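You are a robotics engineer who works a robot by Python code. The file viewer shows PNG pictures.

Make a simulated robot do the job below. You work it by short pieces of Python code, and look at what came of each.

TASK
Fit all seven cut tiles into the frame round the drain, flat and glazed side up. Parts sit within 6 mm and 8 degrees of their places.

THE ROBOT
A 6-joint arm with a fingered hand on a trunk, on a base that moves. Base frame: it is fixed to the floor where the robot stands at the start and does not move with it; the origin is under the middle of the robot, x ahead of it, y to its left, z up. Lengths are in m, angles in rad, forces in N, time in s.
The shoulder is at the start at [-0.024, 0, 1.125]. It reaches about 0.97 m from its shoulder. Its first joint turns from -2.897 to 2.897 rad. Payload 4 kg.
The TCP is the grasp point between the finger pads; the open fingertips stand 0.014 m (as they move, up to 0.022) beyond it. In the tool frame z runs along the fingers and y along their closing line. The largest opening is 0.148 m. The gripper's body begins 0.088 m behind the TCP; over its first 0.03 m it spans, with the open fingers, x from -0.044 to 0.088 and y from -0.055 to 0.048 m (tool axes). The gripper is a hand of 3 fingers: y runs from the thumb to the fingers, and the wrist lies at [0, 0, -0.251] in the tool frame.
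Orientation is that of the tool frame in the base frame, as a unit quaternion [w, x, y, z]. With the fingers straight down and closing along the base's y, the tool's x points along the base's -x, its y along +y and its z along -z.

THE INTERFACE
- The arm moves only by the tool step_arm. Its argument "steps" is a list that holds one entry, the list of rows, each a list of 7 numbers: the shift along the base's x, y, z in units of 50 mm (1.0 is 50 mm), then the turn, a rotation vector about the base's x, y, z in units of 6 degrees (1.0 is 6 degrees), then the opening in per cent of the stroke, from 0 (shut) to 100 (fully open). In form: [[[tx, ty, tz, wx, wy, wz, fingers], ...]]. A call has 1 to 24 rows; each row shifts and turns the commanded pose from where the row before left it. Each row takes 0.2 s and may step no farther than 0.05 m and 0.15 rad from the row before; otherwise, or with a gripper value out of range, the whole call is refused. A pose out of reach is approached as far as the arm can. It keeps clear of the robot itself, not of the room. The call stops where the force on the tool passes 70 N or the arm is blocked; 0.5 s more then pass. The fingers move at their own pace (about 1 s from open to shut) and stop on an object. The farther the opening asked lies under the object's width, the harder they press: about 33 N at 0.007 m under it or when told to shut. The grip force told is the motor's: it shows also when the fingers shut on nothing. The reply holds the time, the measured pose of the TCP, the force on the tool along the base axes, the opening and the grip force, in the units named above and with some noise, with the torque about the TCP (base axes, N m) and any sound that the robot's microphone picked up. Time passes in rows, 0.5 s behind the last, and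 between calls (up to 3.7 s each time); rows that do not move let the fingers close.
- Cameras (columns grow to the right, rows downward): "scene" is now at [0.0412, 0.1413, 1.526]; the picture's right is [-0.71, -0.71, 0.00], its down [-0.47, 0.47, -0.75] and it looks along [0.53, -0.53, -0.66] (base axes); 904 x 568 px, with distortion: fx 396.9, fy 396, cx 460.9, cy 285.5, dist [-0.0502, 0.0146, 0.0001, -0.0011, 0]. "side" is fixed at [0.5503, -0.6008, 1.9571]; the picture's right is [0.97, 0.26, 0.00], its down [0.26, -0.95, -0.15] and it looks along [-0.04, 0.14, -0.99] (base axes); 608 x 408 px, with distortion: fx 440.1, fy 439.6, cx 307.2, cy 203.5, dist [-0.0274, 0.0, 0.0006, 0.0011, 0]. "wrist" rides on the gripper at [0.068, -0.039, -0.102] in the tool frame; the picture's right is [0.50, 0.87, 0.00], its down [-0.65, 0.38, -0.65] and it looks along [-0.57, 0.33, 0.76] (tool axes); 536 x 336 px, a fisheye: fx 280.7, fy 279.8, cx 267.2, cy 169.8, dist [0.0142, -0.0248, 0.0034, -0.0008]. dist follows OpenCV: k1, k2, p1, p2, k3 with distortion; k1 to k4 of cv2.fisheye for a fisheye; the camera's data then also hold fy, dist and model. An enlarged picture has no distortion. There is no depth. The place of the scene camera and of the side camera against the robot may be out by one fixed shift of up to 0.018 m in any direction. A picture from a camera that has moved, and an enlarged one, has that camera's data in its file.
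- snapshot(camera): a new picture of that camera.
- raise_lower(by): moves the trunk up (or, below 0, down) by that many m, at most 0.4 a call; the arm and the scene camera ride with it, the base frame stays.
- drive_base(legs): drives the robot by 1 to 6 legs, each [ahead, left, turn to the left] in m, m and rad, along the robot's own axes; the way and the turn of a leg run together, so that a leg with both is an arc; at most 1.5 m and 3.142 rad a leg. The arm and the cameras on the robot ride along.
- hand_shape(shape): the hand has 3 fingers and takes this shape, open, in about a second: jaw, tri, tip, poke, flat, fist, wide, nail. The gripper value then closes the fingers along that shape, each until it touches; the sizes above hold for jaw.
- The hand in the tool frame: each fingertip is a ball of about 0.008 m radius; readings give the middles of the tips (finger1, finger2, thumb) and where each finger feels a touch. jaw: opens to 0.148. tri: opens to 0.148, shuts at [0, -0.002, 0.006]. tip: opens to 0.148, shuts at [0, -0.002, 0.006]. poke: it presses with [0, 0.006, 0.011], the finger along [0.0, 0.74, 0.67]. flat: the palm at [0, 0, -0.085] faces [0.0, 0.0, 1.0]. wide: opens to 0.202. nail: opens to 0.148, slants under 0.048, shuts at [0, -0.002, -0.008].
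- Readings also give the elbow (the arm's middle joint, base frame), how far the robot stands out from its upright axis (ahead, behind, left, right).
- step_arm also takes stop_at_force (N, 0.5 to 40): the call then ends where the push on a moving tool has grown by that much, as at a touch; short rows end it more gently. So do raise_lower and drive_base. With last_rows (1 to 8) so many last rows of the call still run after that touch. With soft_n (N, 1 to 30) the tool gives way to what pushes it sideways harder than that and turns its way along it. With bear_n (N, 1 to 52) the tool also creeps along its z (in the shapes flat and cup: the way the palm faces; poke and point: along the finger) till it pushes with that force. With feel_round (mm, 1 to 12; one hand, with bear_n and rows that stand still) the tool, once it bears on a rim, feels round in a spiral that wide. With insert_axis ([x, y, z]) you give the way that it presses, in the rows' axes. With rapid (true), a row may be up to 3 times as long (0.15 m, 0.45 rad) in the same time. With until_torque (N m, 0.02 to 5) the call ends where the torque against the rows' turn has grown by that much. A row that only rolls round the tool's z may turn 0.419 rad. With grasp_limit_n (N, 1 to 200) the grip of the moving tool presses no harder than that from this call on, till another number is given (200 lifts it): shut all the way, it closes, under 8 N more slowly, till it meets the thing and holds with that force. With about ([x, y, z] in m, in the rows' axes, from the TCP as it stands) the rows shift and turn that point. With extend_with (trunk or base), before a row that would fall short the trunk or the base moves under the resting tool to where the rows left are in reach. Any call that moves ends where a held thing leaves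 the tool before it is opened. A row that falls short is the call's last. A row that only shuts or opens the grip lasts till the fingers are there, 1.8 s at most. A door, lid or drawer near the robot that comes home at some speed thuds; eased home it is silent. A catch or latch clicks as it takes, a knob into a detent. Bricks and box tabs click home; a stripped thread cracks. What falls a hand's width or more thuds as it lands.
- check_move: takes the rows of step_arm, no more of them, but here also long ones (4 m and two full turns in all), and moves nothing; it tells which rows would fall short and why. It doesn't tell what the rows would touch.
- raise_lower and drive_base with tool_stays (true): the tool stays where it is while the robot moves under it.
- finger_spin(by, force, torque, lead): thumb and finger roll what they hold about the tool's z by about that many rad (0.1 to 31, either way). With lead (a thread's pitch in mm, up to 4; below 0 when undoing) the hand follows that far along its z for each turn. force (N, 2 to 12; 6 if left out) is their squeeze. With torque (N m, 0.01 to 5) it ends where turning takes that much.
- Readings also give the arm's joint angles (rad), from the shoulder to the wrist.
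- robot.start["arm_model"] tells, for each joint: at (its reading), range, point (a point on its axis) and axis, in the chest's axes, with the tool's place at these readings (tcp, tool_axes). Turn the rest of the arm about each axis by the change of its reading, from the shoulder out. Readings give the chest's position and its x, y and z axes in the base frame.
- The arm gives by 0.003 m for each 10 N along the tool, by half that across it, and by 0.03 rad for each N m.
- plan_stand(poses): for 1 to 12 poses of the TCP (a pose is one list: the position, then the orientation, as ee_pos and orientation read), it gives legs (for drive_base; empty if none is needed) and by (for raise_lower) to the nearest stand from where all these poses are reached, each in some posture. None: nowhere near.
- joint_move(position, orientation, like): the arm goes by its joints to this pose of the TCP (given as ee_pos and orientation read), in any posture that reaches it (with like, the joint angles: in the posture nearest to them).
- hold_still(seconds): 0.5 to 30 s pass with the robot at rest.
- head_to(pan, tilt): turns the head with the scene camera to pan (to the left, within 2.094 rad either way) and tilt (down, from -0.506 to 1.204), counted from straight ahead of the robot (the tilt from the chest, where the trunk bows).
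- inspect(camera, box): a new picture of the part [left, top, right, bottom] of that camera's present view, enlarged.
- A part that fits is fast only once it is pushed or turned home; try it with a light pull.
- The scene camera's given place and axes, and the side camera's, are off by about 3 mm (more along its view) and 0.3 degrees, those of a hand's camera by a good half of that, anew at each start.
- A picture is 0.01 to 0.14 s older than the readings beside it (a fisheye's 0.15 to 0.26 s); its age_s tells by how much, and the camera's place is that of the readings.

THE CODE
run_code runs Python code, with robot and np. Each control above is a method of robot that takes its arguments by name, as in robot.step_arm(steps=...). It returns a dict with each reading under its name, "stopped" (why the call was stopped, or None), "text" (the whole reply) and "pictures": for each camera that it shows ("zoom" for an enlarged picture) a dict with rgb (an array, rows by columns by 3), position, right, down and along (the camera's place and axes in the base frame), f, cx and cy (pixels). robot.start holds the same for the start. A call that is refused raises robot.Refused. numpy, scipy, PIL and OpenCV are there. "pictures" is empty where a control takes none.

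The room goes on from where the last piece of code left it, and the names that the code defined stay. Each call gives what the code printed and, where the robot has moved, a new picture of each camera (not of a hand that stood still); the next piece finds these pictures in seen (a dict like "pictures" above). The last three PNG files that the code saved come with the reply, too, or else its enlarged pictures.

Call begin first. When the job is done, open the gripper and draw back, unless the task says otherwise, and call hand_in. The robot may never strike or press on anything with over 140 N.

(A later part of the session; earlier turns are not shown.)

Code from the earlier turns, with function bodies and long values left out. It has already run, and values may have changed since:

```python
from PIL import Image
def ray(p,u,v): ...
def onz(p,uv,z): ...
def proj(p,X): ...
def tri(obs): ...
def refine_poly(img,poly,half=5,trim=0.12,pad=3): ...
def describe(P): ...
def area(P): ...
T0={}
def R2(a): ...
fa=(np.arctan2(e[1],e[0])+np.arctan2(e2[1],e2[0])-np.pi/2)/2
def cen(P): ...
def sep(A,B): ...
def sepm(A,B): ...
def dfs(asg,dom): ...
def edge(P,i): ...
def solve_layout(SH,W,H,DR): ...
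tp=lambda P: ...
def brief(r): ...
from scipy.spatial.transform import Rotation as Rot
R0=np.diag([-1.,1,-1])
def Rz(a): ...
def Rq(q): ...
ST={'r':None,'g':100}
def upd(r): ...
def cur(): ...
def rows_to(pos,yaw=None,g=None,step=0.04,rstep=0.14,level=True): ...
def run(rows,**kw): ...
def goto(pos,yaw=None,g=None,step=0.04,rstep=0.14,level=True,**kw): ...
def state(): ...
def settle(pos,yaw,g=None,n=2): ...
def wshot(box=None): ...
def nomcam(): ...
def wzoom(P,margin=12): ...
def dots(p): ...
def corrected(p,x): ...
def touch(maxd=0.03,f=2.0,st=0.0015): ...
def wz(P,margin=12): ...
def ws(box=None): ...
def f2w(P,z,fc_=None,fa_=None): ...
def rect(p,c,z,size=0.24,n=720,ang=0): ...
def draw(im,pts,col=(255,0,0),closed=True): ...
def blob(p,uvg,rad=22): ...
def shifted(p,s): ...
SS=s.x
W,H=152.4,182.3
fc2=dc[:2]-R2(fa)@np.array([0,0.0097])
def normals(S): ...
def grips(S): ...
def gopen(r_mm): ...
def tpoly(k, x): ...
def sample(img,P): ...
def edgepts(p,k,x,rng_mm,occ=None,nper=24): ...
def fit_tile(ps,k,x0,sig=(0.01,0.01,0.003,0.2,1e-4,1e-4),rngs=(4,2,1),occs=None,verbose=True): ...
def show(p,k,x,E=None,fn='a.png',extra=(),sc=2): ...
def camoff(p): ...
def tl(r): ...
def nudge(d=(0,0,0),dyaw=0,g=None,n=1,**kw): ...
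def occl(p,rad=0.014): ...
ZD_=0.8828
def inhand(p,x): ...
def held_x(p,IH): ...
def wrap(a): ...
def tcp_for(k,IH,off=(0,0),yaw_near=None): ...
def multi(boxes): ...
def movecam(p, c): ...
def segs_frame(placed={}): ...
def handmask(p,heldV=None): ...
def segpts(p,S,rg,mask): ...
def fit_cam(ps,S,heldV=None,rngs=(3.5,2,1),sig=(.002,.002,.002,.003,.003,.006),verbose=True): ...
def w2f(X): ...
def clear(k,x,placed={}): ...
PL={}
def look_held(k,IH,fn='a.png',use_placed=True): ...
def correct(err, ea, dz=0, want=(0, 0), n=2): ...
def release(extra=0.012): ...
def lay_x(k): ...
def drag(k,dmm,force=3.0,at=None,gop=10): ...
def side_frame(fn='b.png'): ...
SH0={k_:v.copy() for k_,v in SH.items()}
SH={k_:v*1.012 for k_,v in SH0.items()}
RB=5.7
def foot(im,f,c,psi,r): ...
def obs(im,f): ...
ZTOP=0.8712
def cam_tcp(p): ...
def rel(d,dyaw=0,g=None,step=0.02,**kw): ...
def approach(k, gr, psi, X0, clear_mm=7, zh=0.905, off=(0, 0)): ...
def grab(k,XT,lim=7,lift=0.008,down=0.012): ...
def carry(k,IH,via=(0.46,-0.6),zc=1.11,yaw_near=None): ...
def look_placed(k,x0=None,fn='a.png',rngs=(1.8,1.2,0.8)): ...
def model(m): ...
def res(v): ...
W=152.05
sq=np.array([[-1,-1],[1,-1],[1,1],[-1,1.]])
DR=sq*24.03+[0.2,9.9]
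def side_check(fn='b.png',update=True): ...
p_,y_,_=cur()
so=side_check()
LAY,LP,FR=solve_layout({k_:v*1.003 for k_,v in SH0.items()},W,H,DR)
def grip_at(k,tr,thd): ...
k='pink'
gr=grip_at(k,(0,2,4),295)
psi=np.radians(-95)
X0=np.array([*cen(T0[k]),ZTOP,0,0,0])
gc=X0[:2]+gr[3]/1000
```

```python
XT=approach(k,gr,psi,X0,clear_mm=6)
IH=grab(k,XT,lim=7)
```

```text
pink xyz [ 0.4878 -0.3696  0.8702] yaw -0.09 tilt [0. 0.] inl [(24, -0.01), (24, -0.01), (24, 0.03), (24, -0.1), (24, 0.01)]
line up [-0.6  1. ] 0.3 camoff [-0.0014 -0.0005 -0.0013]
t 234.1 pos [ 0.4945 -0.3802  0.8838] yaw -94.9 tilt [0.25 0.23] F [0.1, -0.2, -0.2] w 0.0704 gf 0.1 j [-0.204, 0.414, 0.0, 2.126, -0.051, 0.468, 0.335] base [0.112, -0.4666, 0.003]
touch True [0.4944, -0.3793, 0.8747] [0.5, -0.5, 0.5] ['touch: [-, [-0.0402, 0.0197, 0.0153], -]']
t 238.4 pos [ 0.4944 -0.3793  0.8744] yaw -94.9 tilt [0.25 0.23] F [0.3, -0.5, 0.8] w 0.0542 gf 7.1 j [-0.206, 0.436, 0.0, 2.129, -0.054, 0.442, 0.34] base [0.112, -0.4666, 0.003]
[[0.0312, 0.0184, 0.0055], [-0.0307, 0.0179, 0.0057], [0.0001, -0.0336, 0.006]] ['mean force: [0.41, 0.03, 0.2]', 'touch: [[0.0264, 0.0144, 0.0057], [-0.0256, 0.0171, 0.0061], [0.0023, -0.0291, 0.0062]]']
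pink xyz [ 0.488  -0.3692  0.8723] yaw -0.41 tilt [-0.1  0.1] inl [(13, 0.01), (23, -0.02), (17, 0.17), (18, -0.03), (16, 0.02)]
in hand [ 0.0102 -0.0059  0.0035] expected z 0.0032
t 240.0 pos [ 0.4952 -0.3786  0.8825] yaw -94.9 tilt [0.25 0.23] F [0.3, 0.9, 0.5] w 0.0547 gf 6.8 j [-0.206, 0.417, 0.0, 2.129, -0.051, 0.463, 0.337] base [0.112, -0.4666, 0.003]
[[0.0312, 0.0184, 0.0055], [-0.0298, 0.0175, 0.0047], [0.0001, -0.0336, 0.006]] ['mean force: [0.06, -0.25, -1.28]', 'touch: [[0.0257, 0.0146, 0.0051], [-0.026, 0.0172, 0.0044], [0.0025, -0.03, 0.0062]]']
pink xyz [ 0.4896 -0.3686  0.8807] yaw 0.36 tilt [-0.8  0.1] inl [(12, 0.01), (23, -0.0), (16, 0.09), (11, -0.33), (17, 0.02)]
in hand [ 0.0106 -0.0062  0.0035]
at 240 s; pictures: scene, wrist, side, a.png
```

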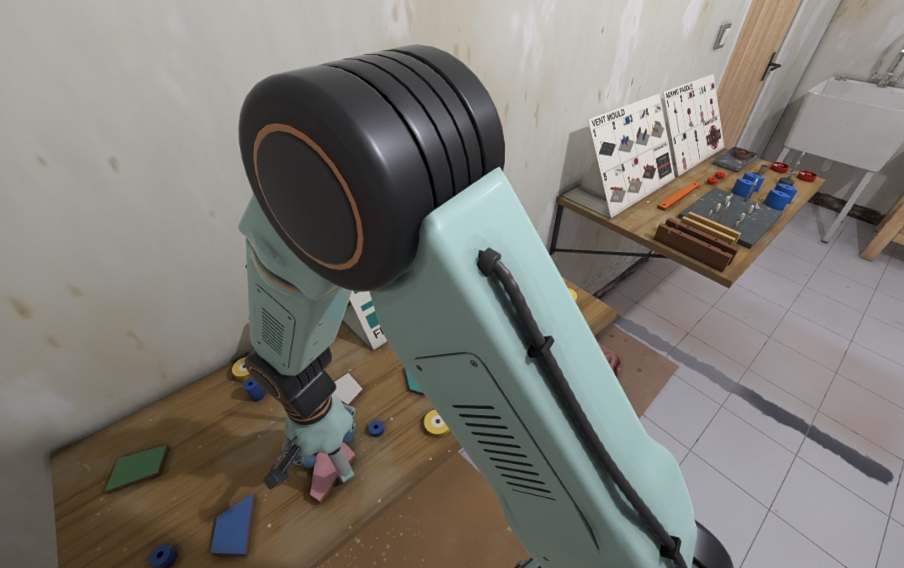

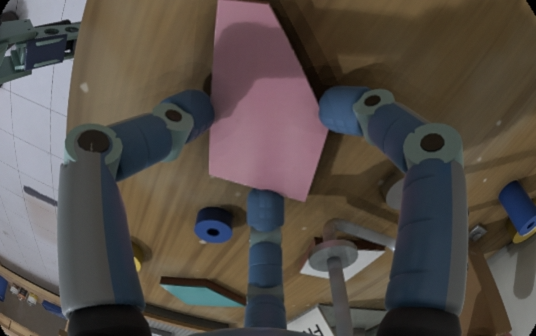

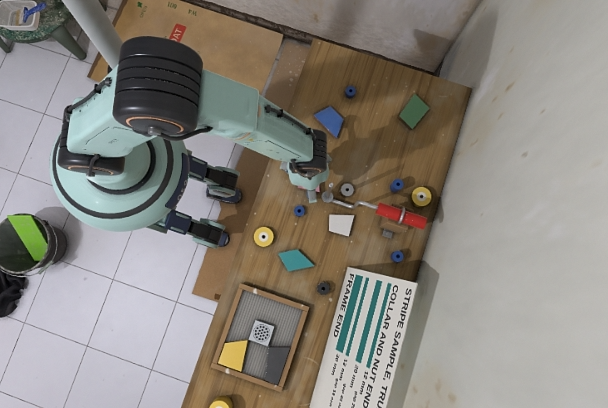

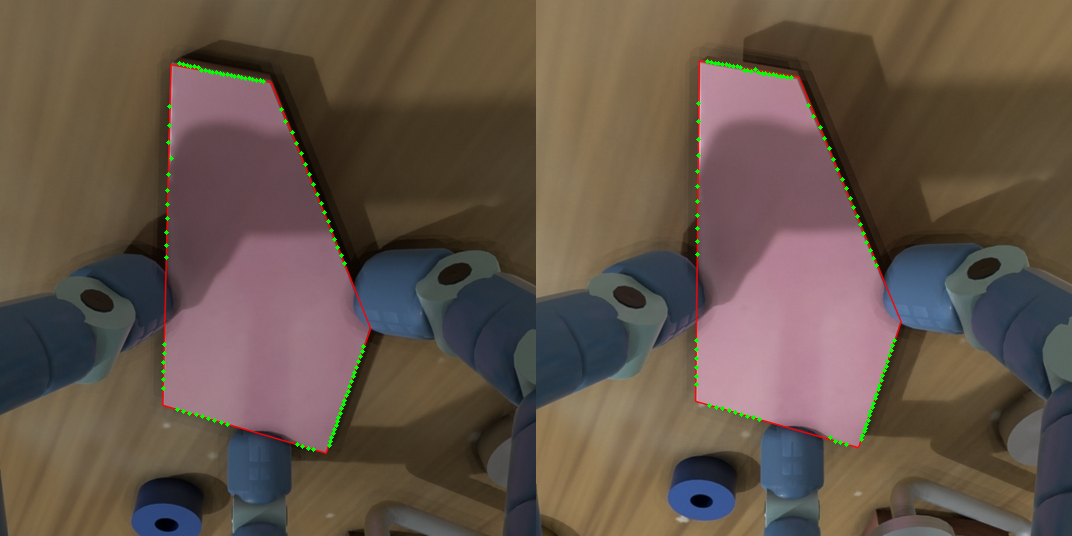

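```python
def look_held(k,IH,fn='a.png',use_placed=True):
    ps=multi([[160,0,376,220],[30,0,266,236],[270,0,506,236]])
    x,E=fit_tile(ps[0],k,held_x(ps[0],IH),sig=(0.003,0.003,0.001,0.1,.03,.03),rngs=(2.2,1.3,0.9),occs=occl(ps[0],0.012))
    IH2=inhand(ps[0],x);S=segs_frame(PL if use_placed else {})
    c,Ec=fit_cam(ps,S,tpoly(k,x),rngs=(3,1.6,0.8))
    pc=[movecam(p,c) for p in ps];Rr=Rot.from_rotvec(c[3:]).as_matrix()
    xc=x.copy();xc[:3]=pc[0]['position']+Rr@(x[:3]-ps[0]['position']);xc[3]+=c[5];xc[4:]+=c[3:5]
    err=w2f(xc[:3])-LAY[k][:2];ea=wrap(xc[3]-LAY[k][2]-fa)
    print('tile top z %.4f'%xc[2],'(tcp-%.4f)'%(ST['r']['ee_pos'][2]-xc[2]),'err mm',err.round(2),'deg %.2f'%np.degrees(ea),'tilt',np.degrees(xc[4:]).round(1),clear(k,xc,PL))
    ims=[]
    for i in (1,0,2):
        im=pc[i]['rgb'].copy()
        for a_,b_,tag in S:
            X=a_+np.linspace(0,1,12)[:,None]*(b_-a_);X=X[(X-pc[i]['position'])@pc[i]['along']>0.03]
            if len(X)>1: draw(im,proj(pc[i],X),(0,255,255),False)
        draw(im,proj(pc[i],tpoly(k,xc)));ims.append(im)
    if fn: Image.fromarray(np.hstack(ims)).save(fn)
    return xc,err,ea,IH2
rel((-0.03,0.02,0.02),step=0.01)
carry(k,IH,via=(0.44,-0.58))
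xc,err,ea,IH=look_held(k,IH)
r=correct(err,ea,0.8960-xc[2],want=(0,0),n=4);state();print(tl(r))
xc,err,ea,IH=look_held(k,IH)
```

```text
to [ 0.4994 -0.7141] -205.3437119591369
t 250.7 pos [ 0.4999 -0.7136  0.9086] yaw -205.2 tilt [-0.25 -0.06] F [0.1, -0.2, -0.9] w 0.0533 gf 6.9 j [0.55, 0.492, 0.0, 1.887, 0.106, 0.656, 1.384] base [0.112, -0.4666, 0.003]
[[0.0312, 0.0184, 0.0055], [-0.0302, 0.0181, 0.0063], [0.0001, -0.0336, 0.006]] ['mean force: [0.15, 0.61, -0.76]', 'touch: [[0.0279, 0.0151, 0.0061], [-0.026, 0.0169, 0.0065], [0.0018, -0.0274, 0.0055]]']
pink xyz [ 0.5122 -0.7141  0.9048] yaw -110.12 tilt [-0.5  1.8] inl [(13, -0.03), (21, 0.03), (18, -0.1), (24, 0.02), (16, -0.04)]
cam corr [-1.7  0.7 -2.2 -2.6 -2.9  1.2] drain3:29/0.23 in0:33/-0.17 in1:89/0.01 in2:30/-0.12 in3:8/-0.56 out0:39/-0.19 out1:74/0.08 out2:92/-0.10 dark0:34/-0.57 dark1:14/0.00 dark2:15/0.19 dark3:11/-0.25
tile top z 0.9024 (tcp-0.0062) err mm [-0.89 -0.7 ] deg -0.02 tilt [-0.6  1.6] {'R': 1.8, 'T': 2.0, 'drain': 1.5}
t 252.2 pos [ 0.5004 -0.713   0.9037] yaw -205.2 tilt [-0.25 -0.06] F [-0.3, 0.4, -1.4] w 0.0525 gf 7.0 j [0.548, 0.504, 0.0, 1.887, 0.108, 0.644, 1.386] base [0.112, -0.4666, 0.003]
['mean force: [-0.31, 0.02, -0.46]', 'touch: [[0.0275, 0.0152, 0.0062], [-0.0234, 0.0186, 0.0062], [0.002, -0.0277, 0.0065]]']
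pink xyz [ 0.5118 -0.7138  0.8978] yaw -109.76 tilt [-0.2  2.5] inl [(11, -0.0), (21, 0.01), (14, -0.04), (24, 0.01), (17, -0.0)]
cam corr [-1.   0.7 -2.  -0.8 -2.   1.8] drain3:29/0.22 in0:32/-0.13 in1:81/-0.11 in2:35/-0.10 out0:37/-0.25 out1:71/0.11 out2:94/-0.09 dark0:34/-0.37 dark1:13/0.10 dark2:18/0.18 dark3:11/-0.38
tile top z 0.8956 (tcp-0.0081) err mm [-0.62 -0.22] deg 0.38 tilt [-0.3  2.4] {'R': 1.6, 'T': 1.2, 'drain': 1.6}
at 252 s; pictures: scene, wrist, side, a.png
```

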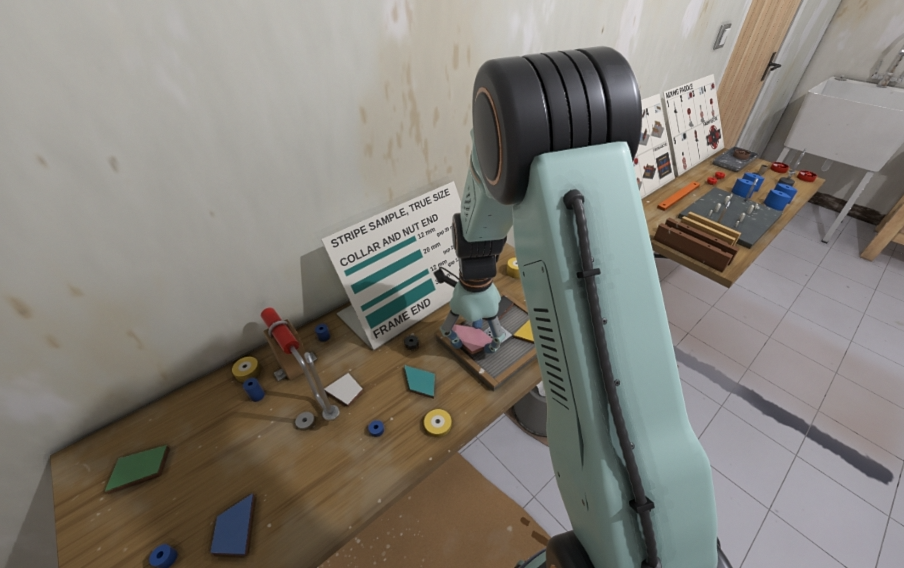

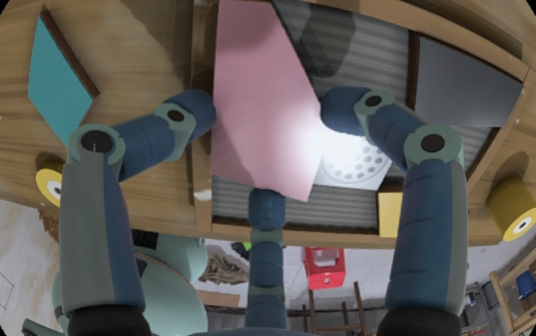

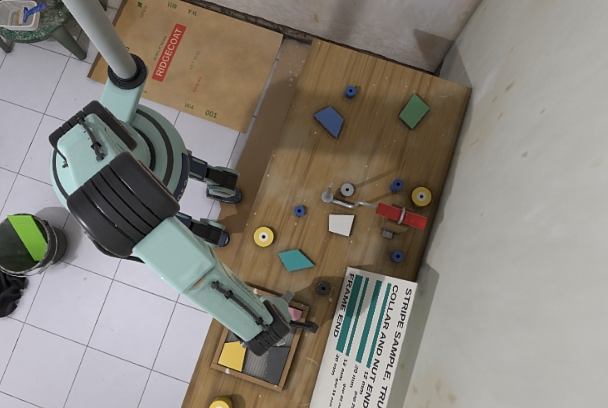

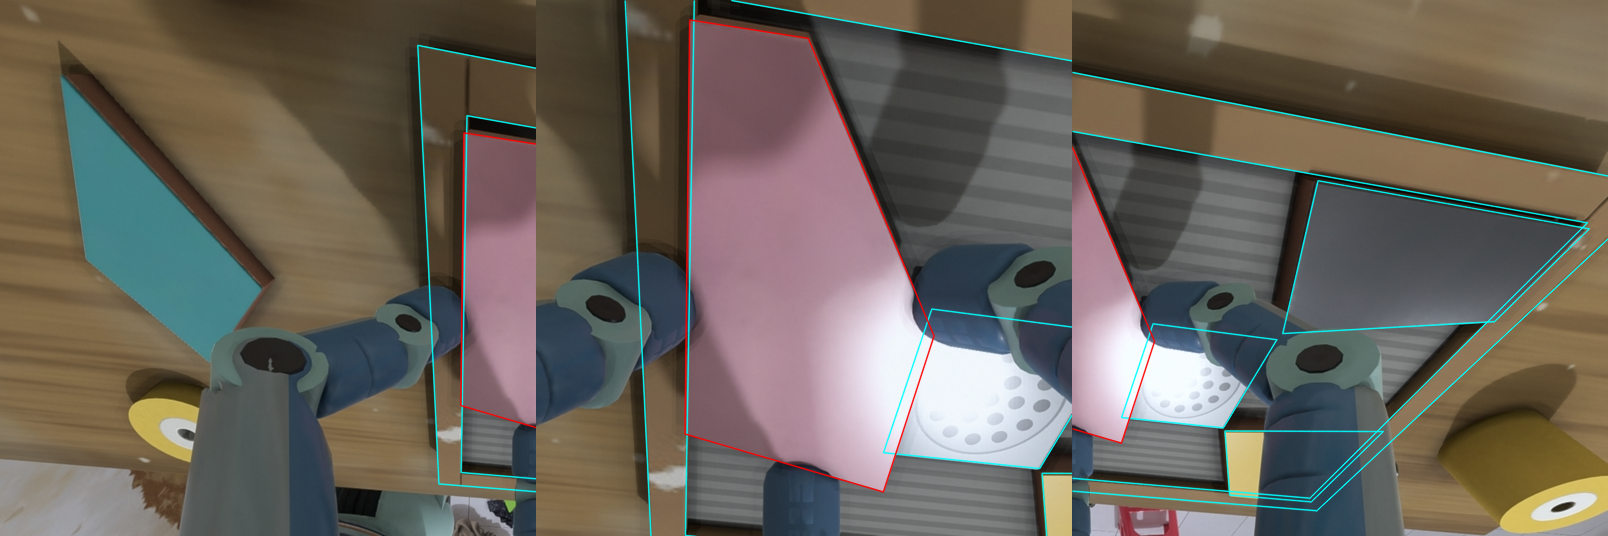

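```python
r=correct(err,ea,-0.003,want=(-0.3,0))
r=touch(0.012,f=1.5,st=0.0007);print(r['stopped'],r['ft_force'],tl(r));state()
xc,err,ea,IH=look_held(k,IH);print(IH[0],tpoly(k,xc)[:,2])
```

```text
stopped in row 11: the force on the tool changed by as much as was asked; the commanded pose now lies on the row's line, as far along as the tool got [-0.6, 0.4, 0.5] ['touch: [[0.0274, 0.0164, 0.0053], [-0.0238, 0.0173, 0.0062], [0.0022, -0.0289, 0.0077]]']
t 256.2 pos [ 0.5005 -0.7139  0.8928] yaw -205.5 tilt [-0.09  0.14] F [-0.6, 0.4, 0.5] w 0.0526 gf 7.5 j [0.548, 0.524, 0.0, 1.888, 0.122, 0.621, 1.377] base [0.112, -0.4666, 0.003]
pink xyz [ 0.5126 -0.7143  0.8888] yaw -110.10 tilt [-0.3  1.8] inl [(12, -0.0), (22, 0.01), (16, -0.07), (24, 0.02), (16, -0.03)]
cam corr [-1.7  0.9 -2.2 -1.5 -2.1  1.3] drain3:30/0.21 in0:23/0.09 in1:78/-0.10 in2:38/-0.09 out0:35/-0.19 out1:67/0.11 out2:89/-0.01 dark0:31/-0.19 dark1:12/-0.01 dark2:18/0.17 dark3:10/-0.30
tile top z 0.8865 (tcp-0.0063) err mm [-0.49 -0.51] deg 0.01 tilt [-0.3  1.7] {'R': 1.4, 'T': 1.8, 'drain': 1.6}
[ 0.0108 -0.0055  0.0044] [0.8873 0.8881 0.8866 0.8849 0.8848]
at 256 s; pictures: scene, wrist, side, a.png
```

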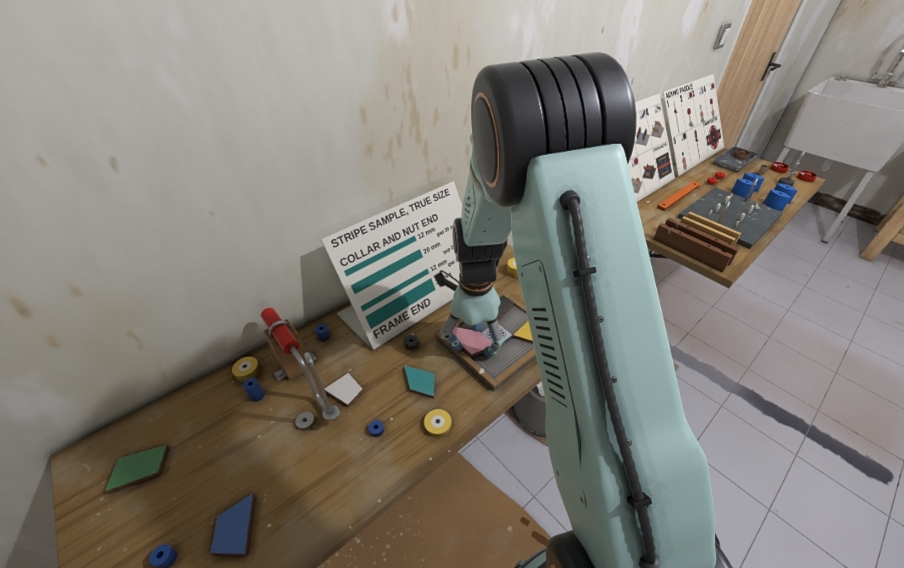

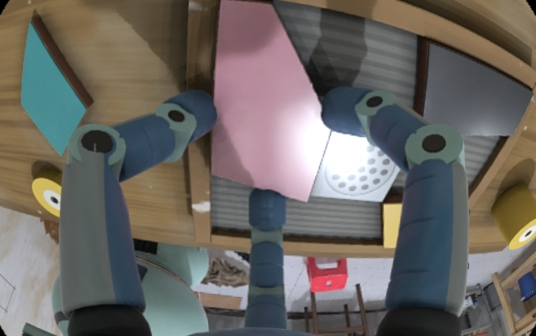

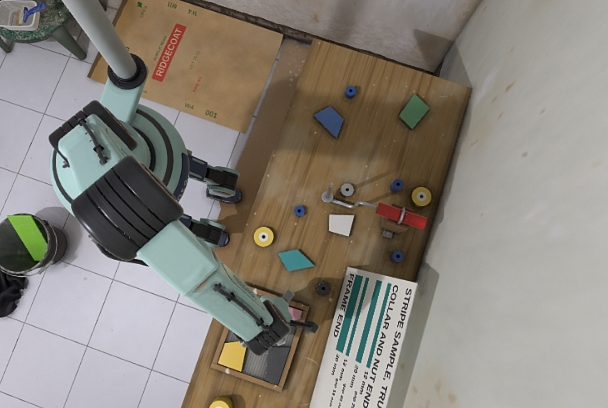

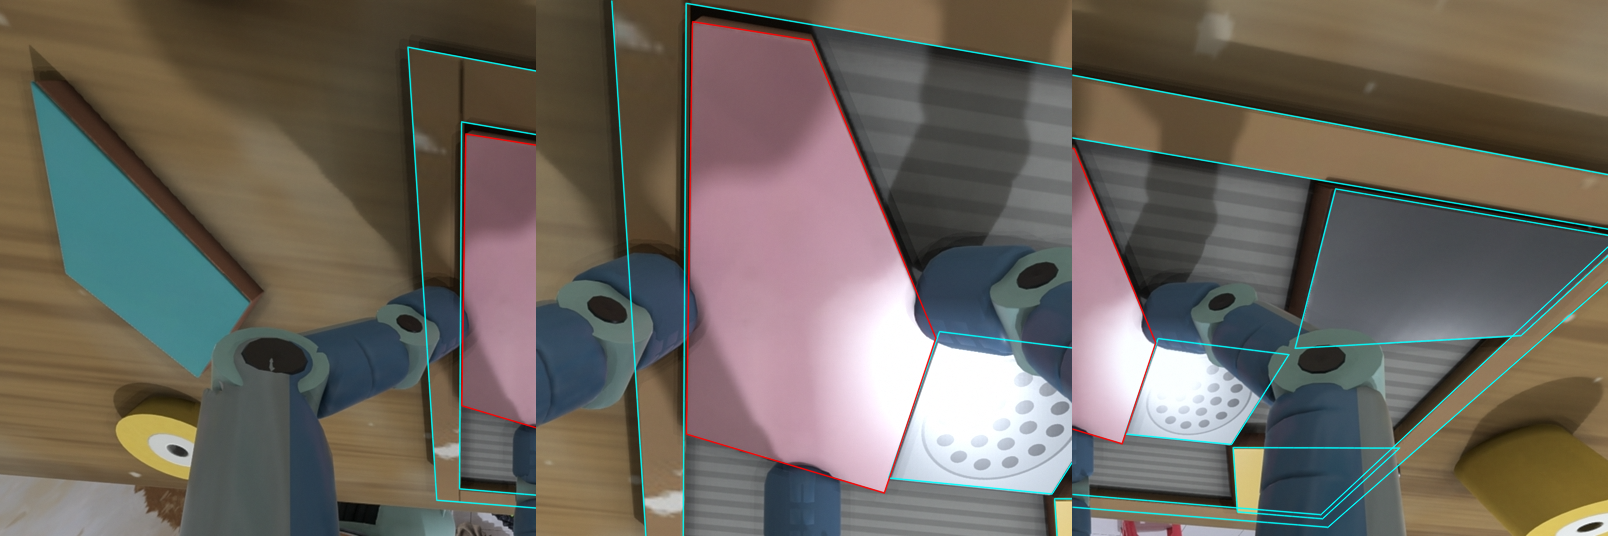

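```python
release();nudge((0,0,0.025),n=3);nudge(g=75,n=2)
PL[k]=look_placed(k)
p_,y_,_=cur();goto([*p_[:2],1.0],y_);goto([0.44,-0.6,1.12],np.radians(-200));goto([0.49,-0.25,1.12],np.radians(-182));upd(robot.hold_still(seconds=0.5));state()
so=side_check()
```

```text
['mean force: [0.16, -0.04, -0.32]']
0.0651 [0.0, -1.3, -0.3] ['mean force: [0.36, -0.15, 0.47]']
cam corr [-0.9 -0.1 -2.1  0.4 -1.6  1.4] drain0:30/-0.43 drain1:14/-0.92 drain3:34/0.11 in0:6/-0.44 in1:87/-0.09 in2:48/0.02 in3:8/-0.66 out0:12/-1.04 out1:85/0.08 out2:132/-0.03 yellow1:19/-0.44 yellow2:34/0.09 dark0:34/-0.38 dark1:5/0.18 dark3:5/-0.68
pink xyz [ 0.511  -0.7144  0.8806] yaw 250.43 tilt [-0.3  0.7] inl [(24, -0.0), (24, 0.0), (24, -0.05), (24, 0.04), (24, -0.04)]
top z 0.8806 err [-0.58 -1.32] deg 0.47 corner z [-2.  -1.6 -2.1 -2.9 -3. ] {'R': 1.5, 'T': 2.2, 'drain': 0.5}
t 265.5 pos [ 0.491  -0.2492  1.1194] yaw -181.9 tilt [-0.   -0.11] F [0.1, -0.3, -0.7] w 0.1098 gf 0.0 j [-0.527, 0.134, 0.0, 1.749, -0.073, 1.147, 2.162] base [0.112, -0.4666, 0.003]
drain off [-0.89 -0.65]
yellow side err [0.63 0.94] deg -0.18 | wrist [0.33 0.82]
dark side err [0.65 1.29] deg -0.10 | wrist [0.35 1.16]
pink side err [ 0.15 -1.03] deg 0.09 | wrist [-0.58 -1.32]
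at 265 s; pictures: scene, wrist, side, a.png, b.png
```

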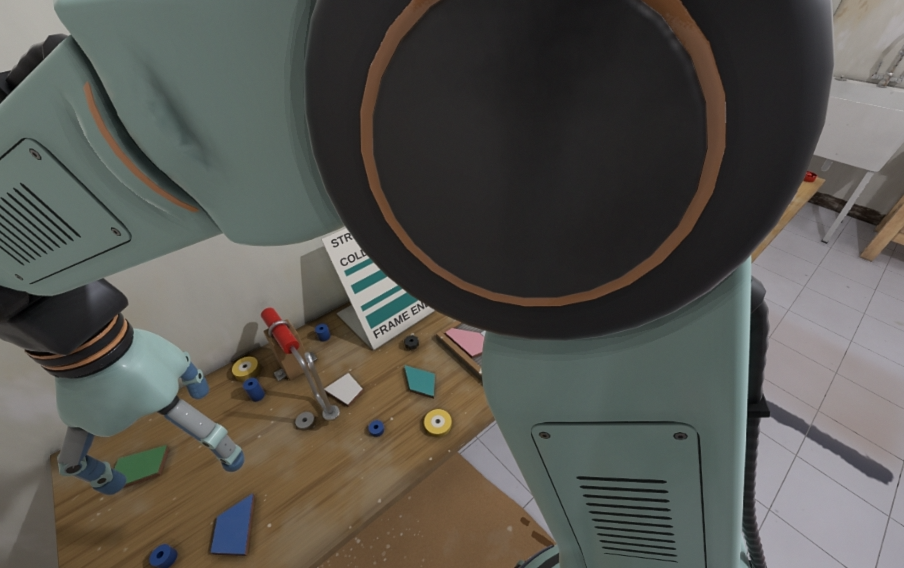

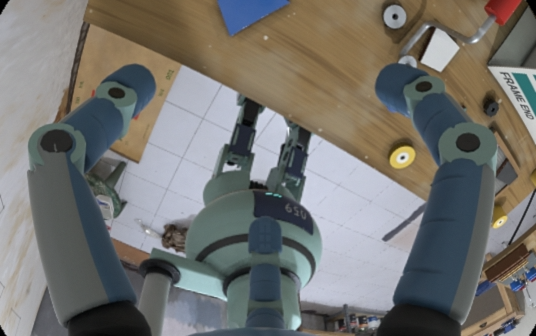

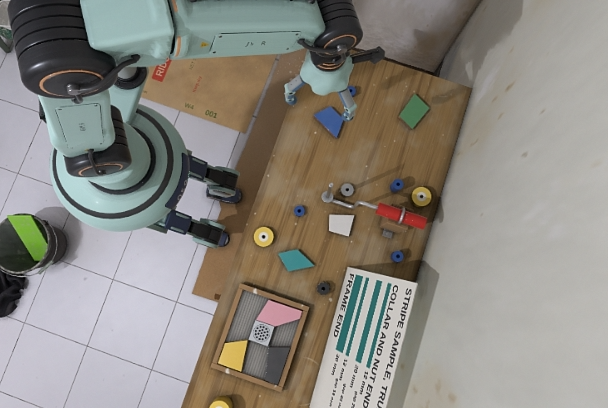

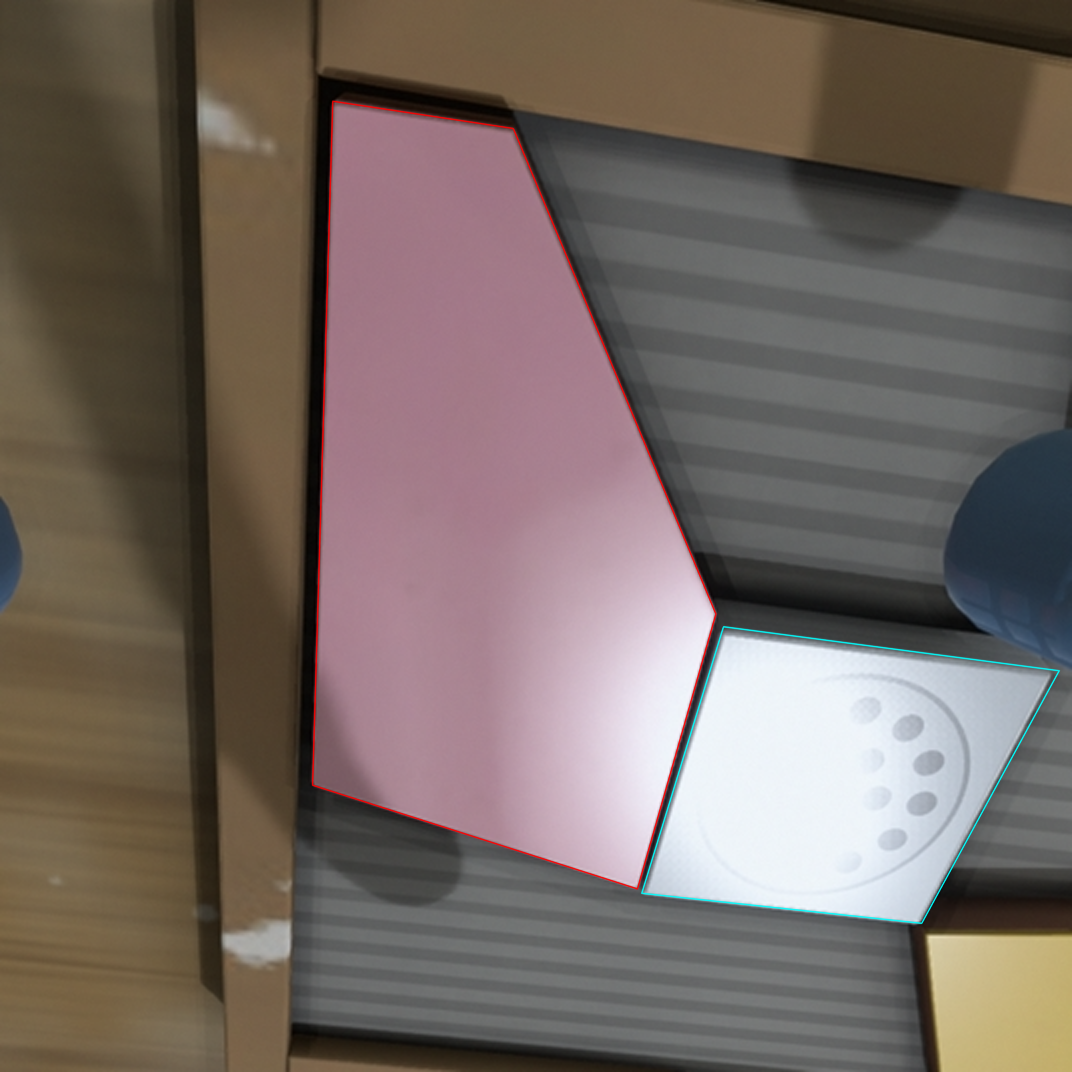

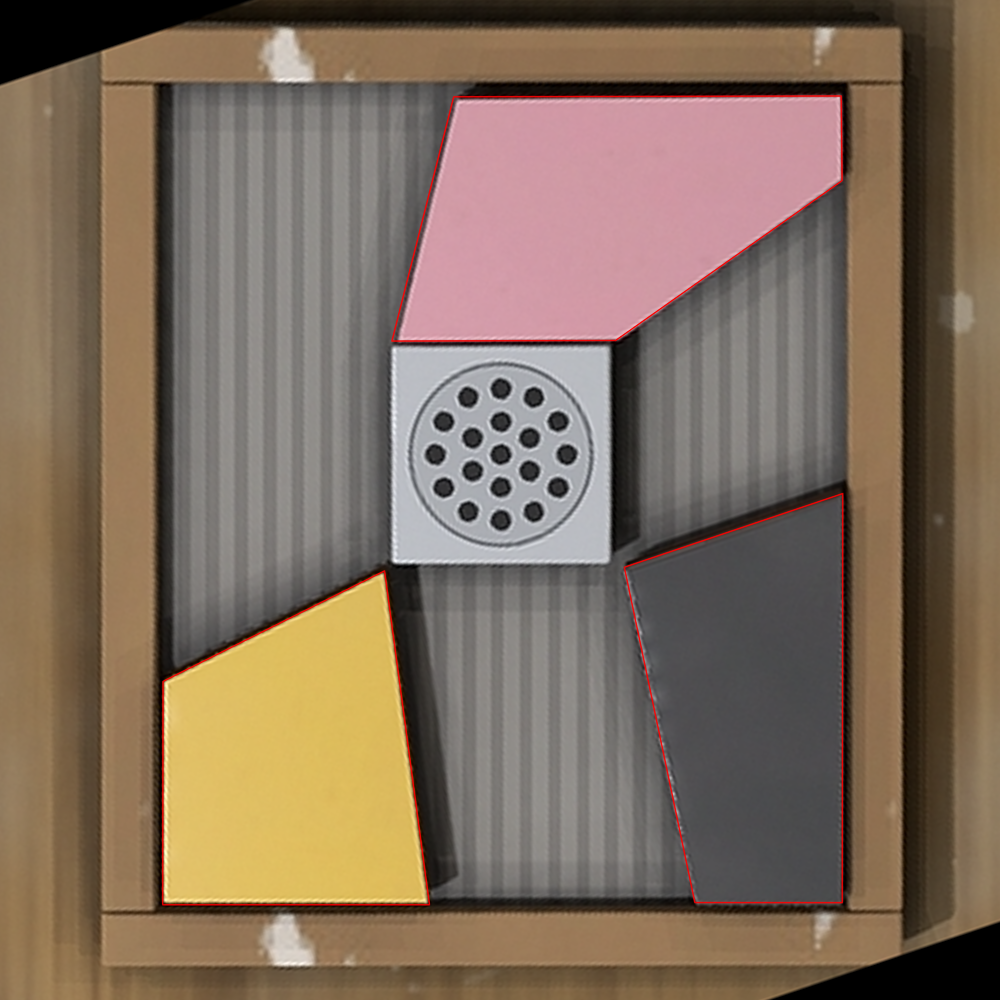

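```python
for kk in so: PL[kk]=so[kk].copy();PL[kk][:2]+=R2(fa)@[-0.0003,0]
def gotoR(pos,Rt,g=None,step=0.02,**kw):
    p,y,R=cur();d=np.array(pos)-p;w=Rot.from_matrix(Rt@R.T).as_rotvec()
    n=int(max(1,np.ceil(np.linalg.norm(d)/step),np.ceil(np.linalg.norm(w)/0.12)))
    return run([[*map(float,d/n/0.05),*map(float,w/n/np.radians(6)),float(ST['g'] if g is None else g)]]*n,**kw)
FAZ={0:150,1:30,2:-90}
def poke_pose(push_az,ynear,tilt=10):
    al=push_az+np.pi;best=None
    for i,o in FAZ.items():
        y=ynear+wrap(al-np.radians(o)-ynear)
        if best is None or abs(y-ynear)<abs(best[1]-ynear): best=(i,y)
    i,y=best;Rt=Rot.from_rotvec(np.radians(tilt)*np.array([-np.sin(al),np.cos(al),0])).as_matrix()@Rz(y)@R0
    return i,y,Rt
def tipw(i):
    p,y,R=cur();return p+R@np.array(ST['r']['fingertips'][i])
def poke_start(xy,push_az,ynear,zball=0.8835,r_mm=62,tilt=10):
    i,y,Rt=poke_pose(push_az,ynear,tilt)
    tip=np.array({0:[.866,.5,0],1:[-.866,.5,0],2:[0,-1,0]}[i])*r_mm/1000+[0,0,0.006]
    t=np.array([*xy,zball])-Rt@tip
    goto([*t[:2],max(cur()[0][2],0.96)],y,g=gopen(r_mm));goto([*t[:2],0.96],y);gotoR([*t[:2],t[2]+0.02],Rt);nudge(n=2)
    d=np.array([*xy,zball+0.02])-tipw(i);rel(d)
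    r=nudge((0,0,-0.02),n=8,stop_at_force=2);print('finger',i,'yaw',np.degrees(y).round(),r['stopped'],w2f(tipw(i)).round(1),tipw(i)[2].round(4),tl(r))
    return i
def poke_push(i,az,dist,f=2.0):
    r=nudge(np.array([np.cos(az),np.sin(az),0])*dist,n=int(np.ceil(dist/0.001)),stop_at_force=f)
    print(r['stopped'] is not None,w2f(tipw(i)).round(1),tipw(i)[2].round(4),r['ft_force'],tl(r));return r
def poke_end(az):
    nudge(-np.array([np.cos(az),np.sin(az),0])*0.003,n=2);rel((0,0,0.04));p_,y_,_=cur();goto([*p_[:2],0.96],y_)
goto([0.44,-0.6,1.12],np.radians(-100))
az=np.radians(-90)+fa
i=poke_start(f2w((48,7),0)[0,:2],az,np.radians(-90),zball=0.8825)
poke_push(i,az,0.014,f=2.5)
```

```text
finger 0 yaw -64.0 None [48.1  5.3] 0.8817 []
!! stopped in row 14: the force on the tool changed by as much as was asked; the commanded pose now lies on the row's line, as far along as the tool got []
True [47.4 -2.1] 0.8825 [-0.1, 2.5, -0.5] ['touch: [[0.0497, 0.0311, 0.0079], -, -]']
at 279 s; pictures: scene, wrist, side
```

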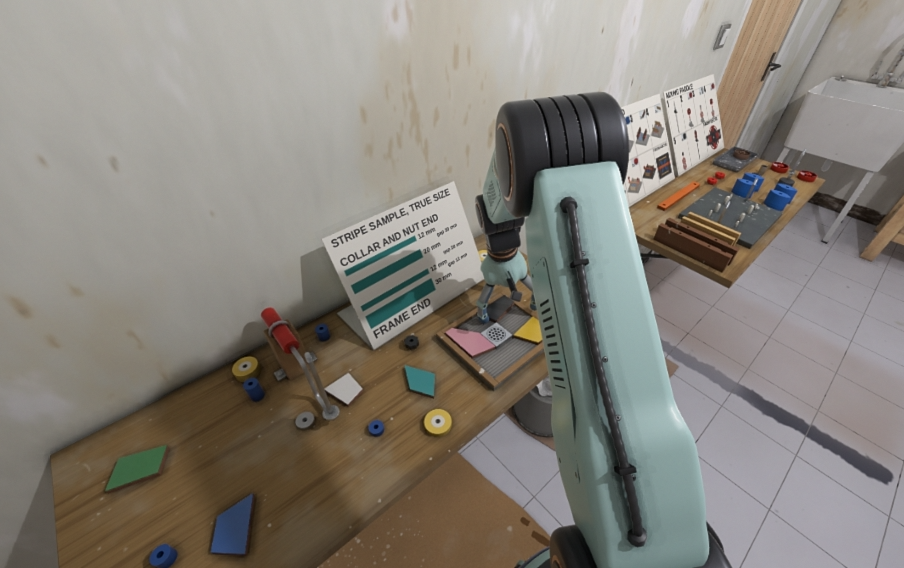

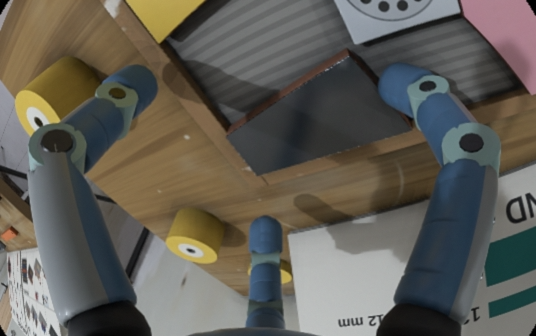

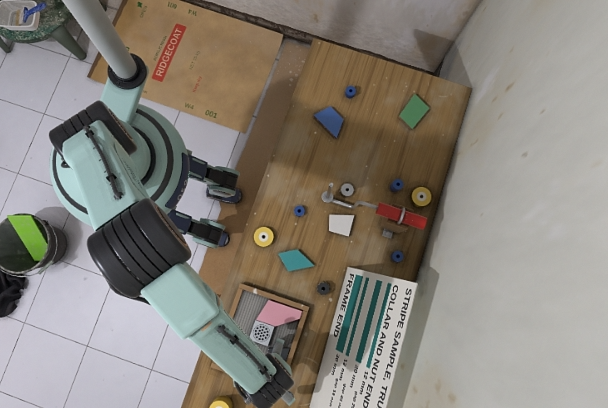

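```python
poke_end(az)
az=np.radians(90)+fa
i=poke_start(f2w((41,29),0)[0,:2],az,np.radians(-110),zball=0.8825)
poke_push(i,az,0.016,f=2.2)
poke_end(az)
goto([0.44,-0.55,1.12],np.radians(-100));goto([0.44,-0.40,1.12],np.radians(-100));upd(robot.hold_still(seconds=0.5))
so=side_check()
```

```text
finger 1 yaw -124.0 None [39.7 28.8] 0.8825 []
False [42.3 42. ] 0.8814 [0.5, 0.3, 0.2] ['touch: [-, [-0.0513, 0.0249, 0.0067], -]']
drain off [-0.88 -0.61]
yellow side err [0.63 0.9 ] deg -0.17 | wrist [0.33 0.94]
dark side err [ 0.61 -1.15] deg 0.23 | wrist [0.35 1.29]
pink side err [-0.77  1.84] deg -0.27 | wrist [-0.15 -1.03]
at 297 s; pictures: scene, wrist, side, b.png
```

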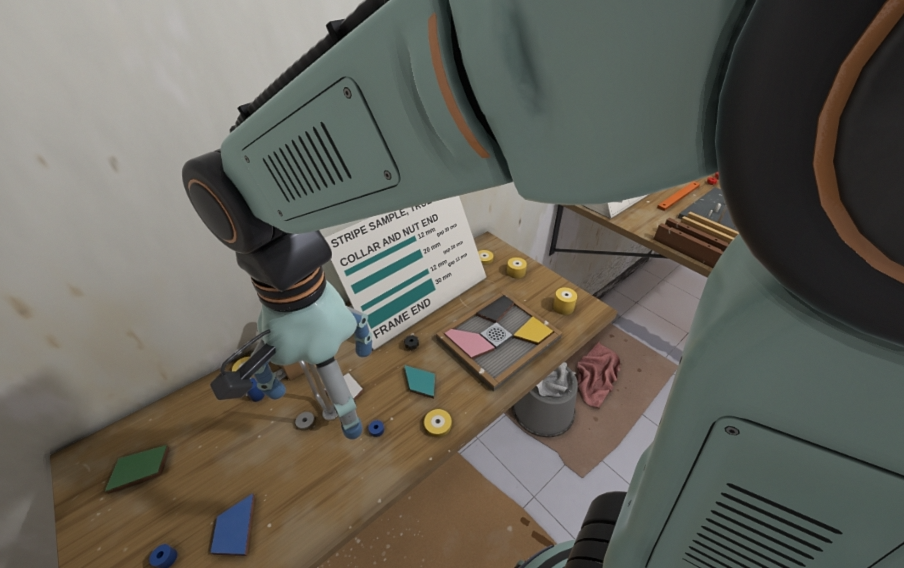

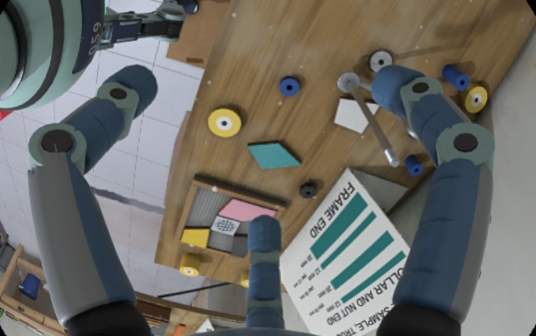

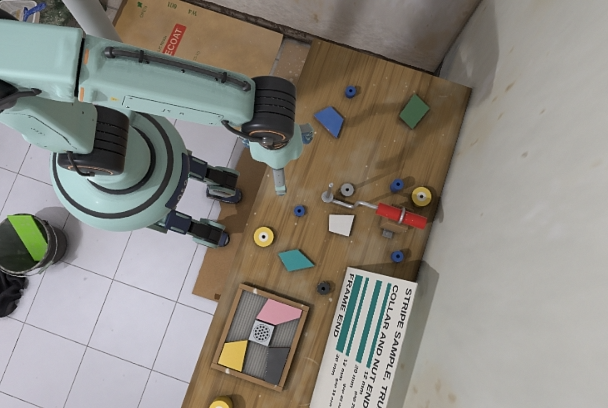

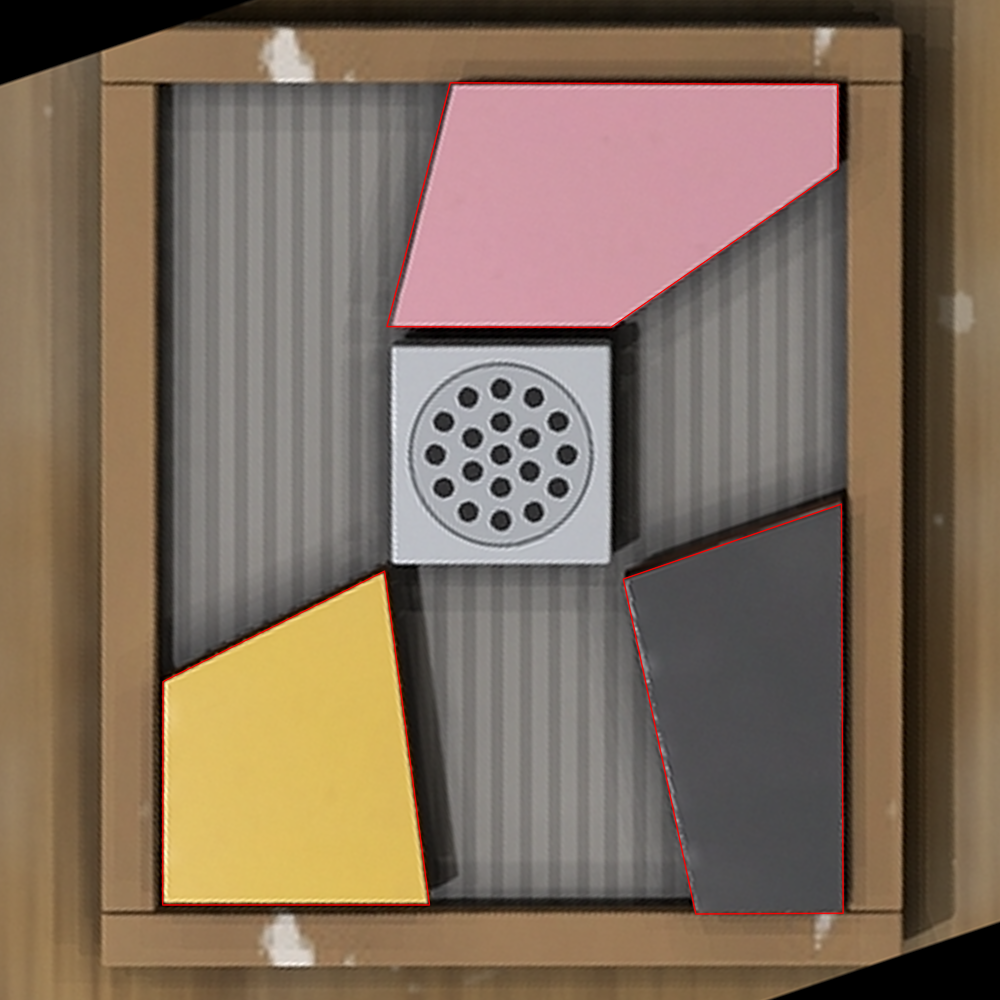

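```python
def take_side(so):
    for kk in so: PL[kk]=so[kk].copy();PL[kk][:2]+=R2(fa)@[-0.0003,-0.0003]
take_side(so)
k='teal';gr=grip_at(k,(0,1,3),313);psi=np.radians(-197);X0=np.array([*cen(T0[k]),ZTOP,0,0,0])
gc=X0[:2]+gr[3]/1000
goto([0.47,-0.58,1.12],psi,g=gopen(gr[4]+8));goto([*gc,1.0],psi)
XT=approach(k,gr,psi,X0,clear_mm=6)
IH=grab(k,XT,lim=7)
```

```text
teal xyz [ 0.5158 -0.5837  0.8705] yaw 0.02 tilt [0. 0.] inl [(24, -0.01), (23, -0.01), (24, -0.0), (20, 0.02)]
line up [ 1.2 -0.1] 0.3 camoff [-0.0007 -0.0026  0.0003]
t 304.4 pos [ 0.51   -0.5799  0.8834] yaw -197.2 tilt [0.16 0.32] F [-0.3, -0.2, -0.7] w 0.0664 gf 0.0 j [0.278, 0.454, 0.0, 2.051, 0.086, 0.51, 1.525] base [0.112, -0.4666, 0.003]
touch True [0.5067, -0.5807, 0.8754] [-0.2, -0.7, 0.4] ['touch: [-, [-0.0337, 0.0223, 0.015], -]']
t 308.5 pos [ 0.5067 -0.5808  0.8752] yaw -197.2 tilt [0.16 0.32] F [-0.1, 0.1, -0.2] w 0.0516 gf 7.0 j [0.278, 0.469, 0.0, 2.058, 0.091, 0.487, 1.52] base [0.112, -0.4666, 0.003]
[[0.0284, 0.017, 0.0053], [-0.028, 0.0157, 0.0045], [-0.0007, -0.0346, 0.0059]] ['mean force: [-0.01, 0.22, -0.04]', 'touch: [[0.0233, 0.0117, 0.0061], [-0.0254, 0.0105, 0.006], [-0.0014, -0.0277, 0.0053]]']
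teal xyz [ 0.5148 -0.5826  0.8718] yaw 0.01 tilt [0.3 0.2] inl [(13, 0.0), (20, -0.0), (22, 0.01), (12, 0.0)]
in hand [ 0.0081 -0.0034  0.004 ] expected z 0.0040
t 310.2 pos [ 0.5098 -0.5813  0.8837] yaw -197.2 tilt [0.16 0.32] F [1.2, -0.2, -1.5] w 0.0513 gf 6.6 j [0.278, 0.452, 0.0, 2.054, 0.087, 0.506, 1.525] base [0.112, -0.4666, 0.003]
[[0.0286, 0.016, 0.0066], [-0.0279, 0.0157, 0.0053], [-0.0007, -0.0346, 0.0059]] ['mean force: [0.08, 0.4, -0.76]', 'touch: [[0.0243, 0.0119, 0.0066], [-0.0251, 0.011, 0.0061], [-0.001, -0.0292, 0.0058]]']
teal xyz [ 0.5158 -0.5826  0.8802] yaw 0.06 tilt [ 0.3 -0. ] inl [(14, 0.01), (20, 0.01), (22, -0.02), (11, 0.03)]
in hand [ 0.0077 -0.0035  0.0039]
at 310 s; pictures: scene, wrist, side, a.png
```

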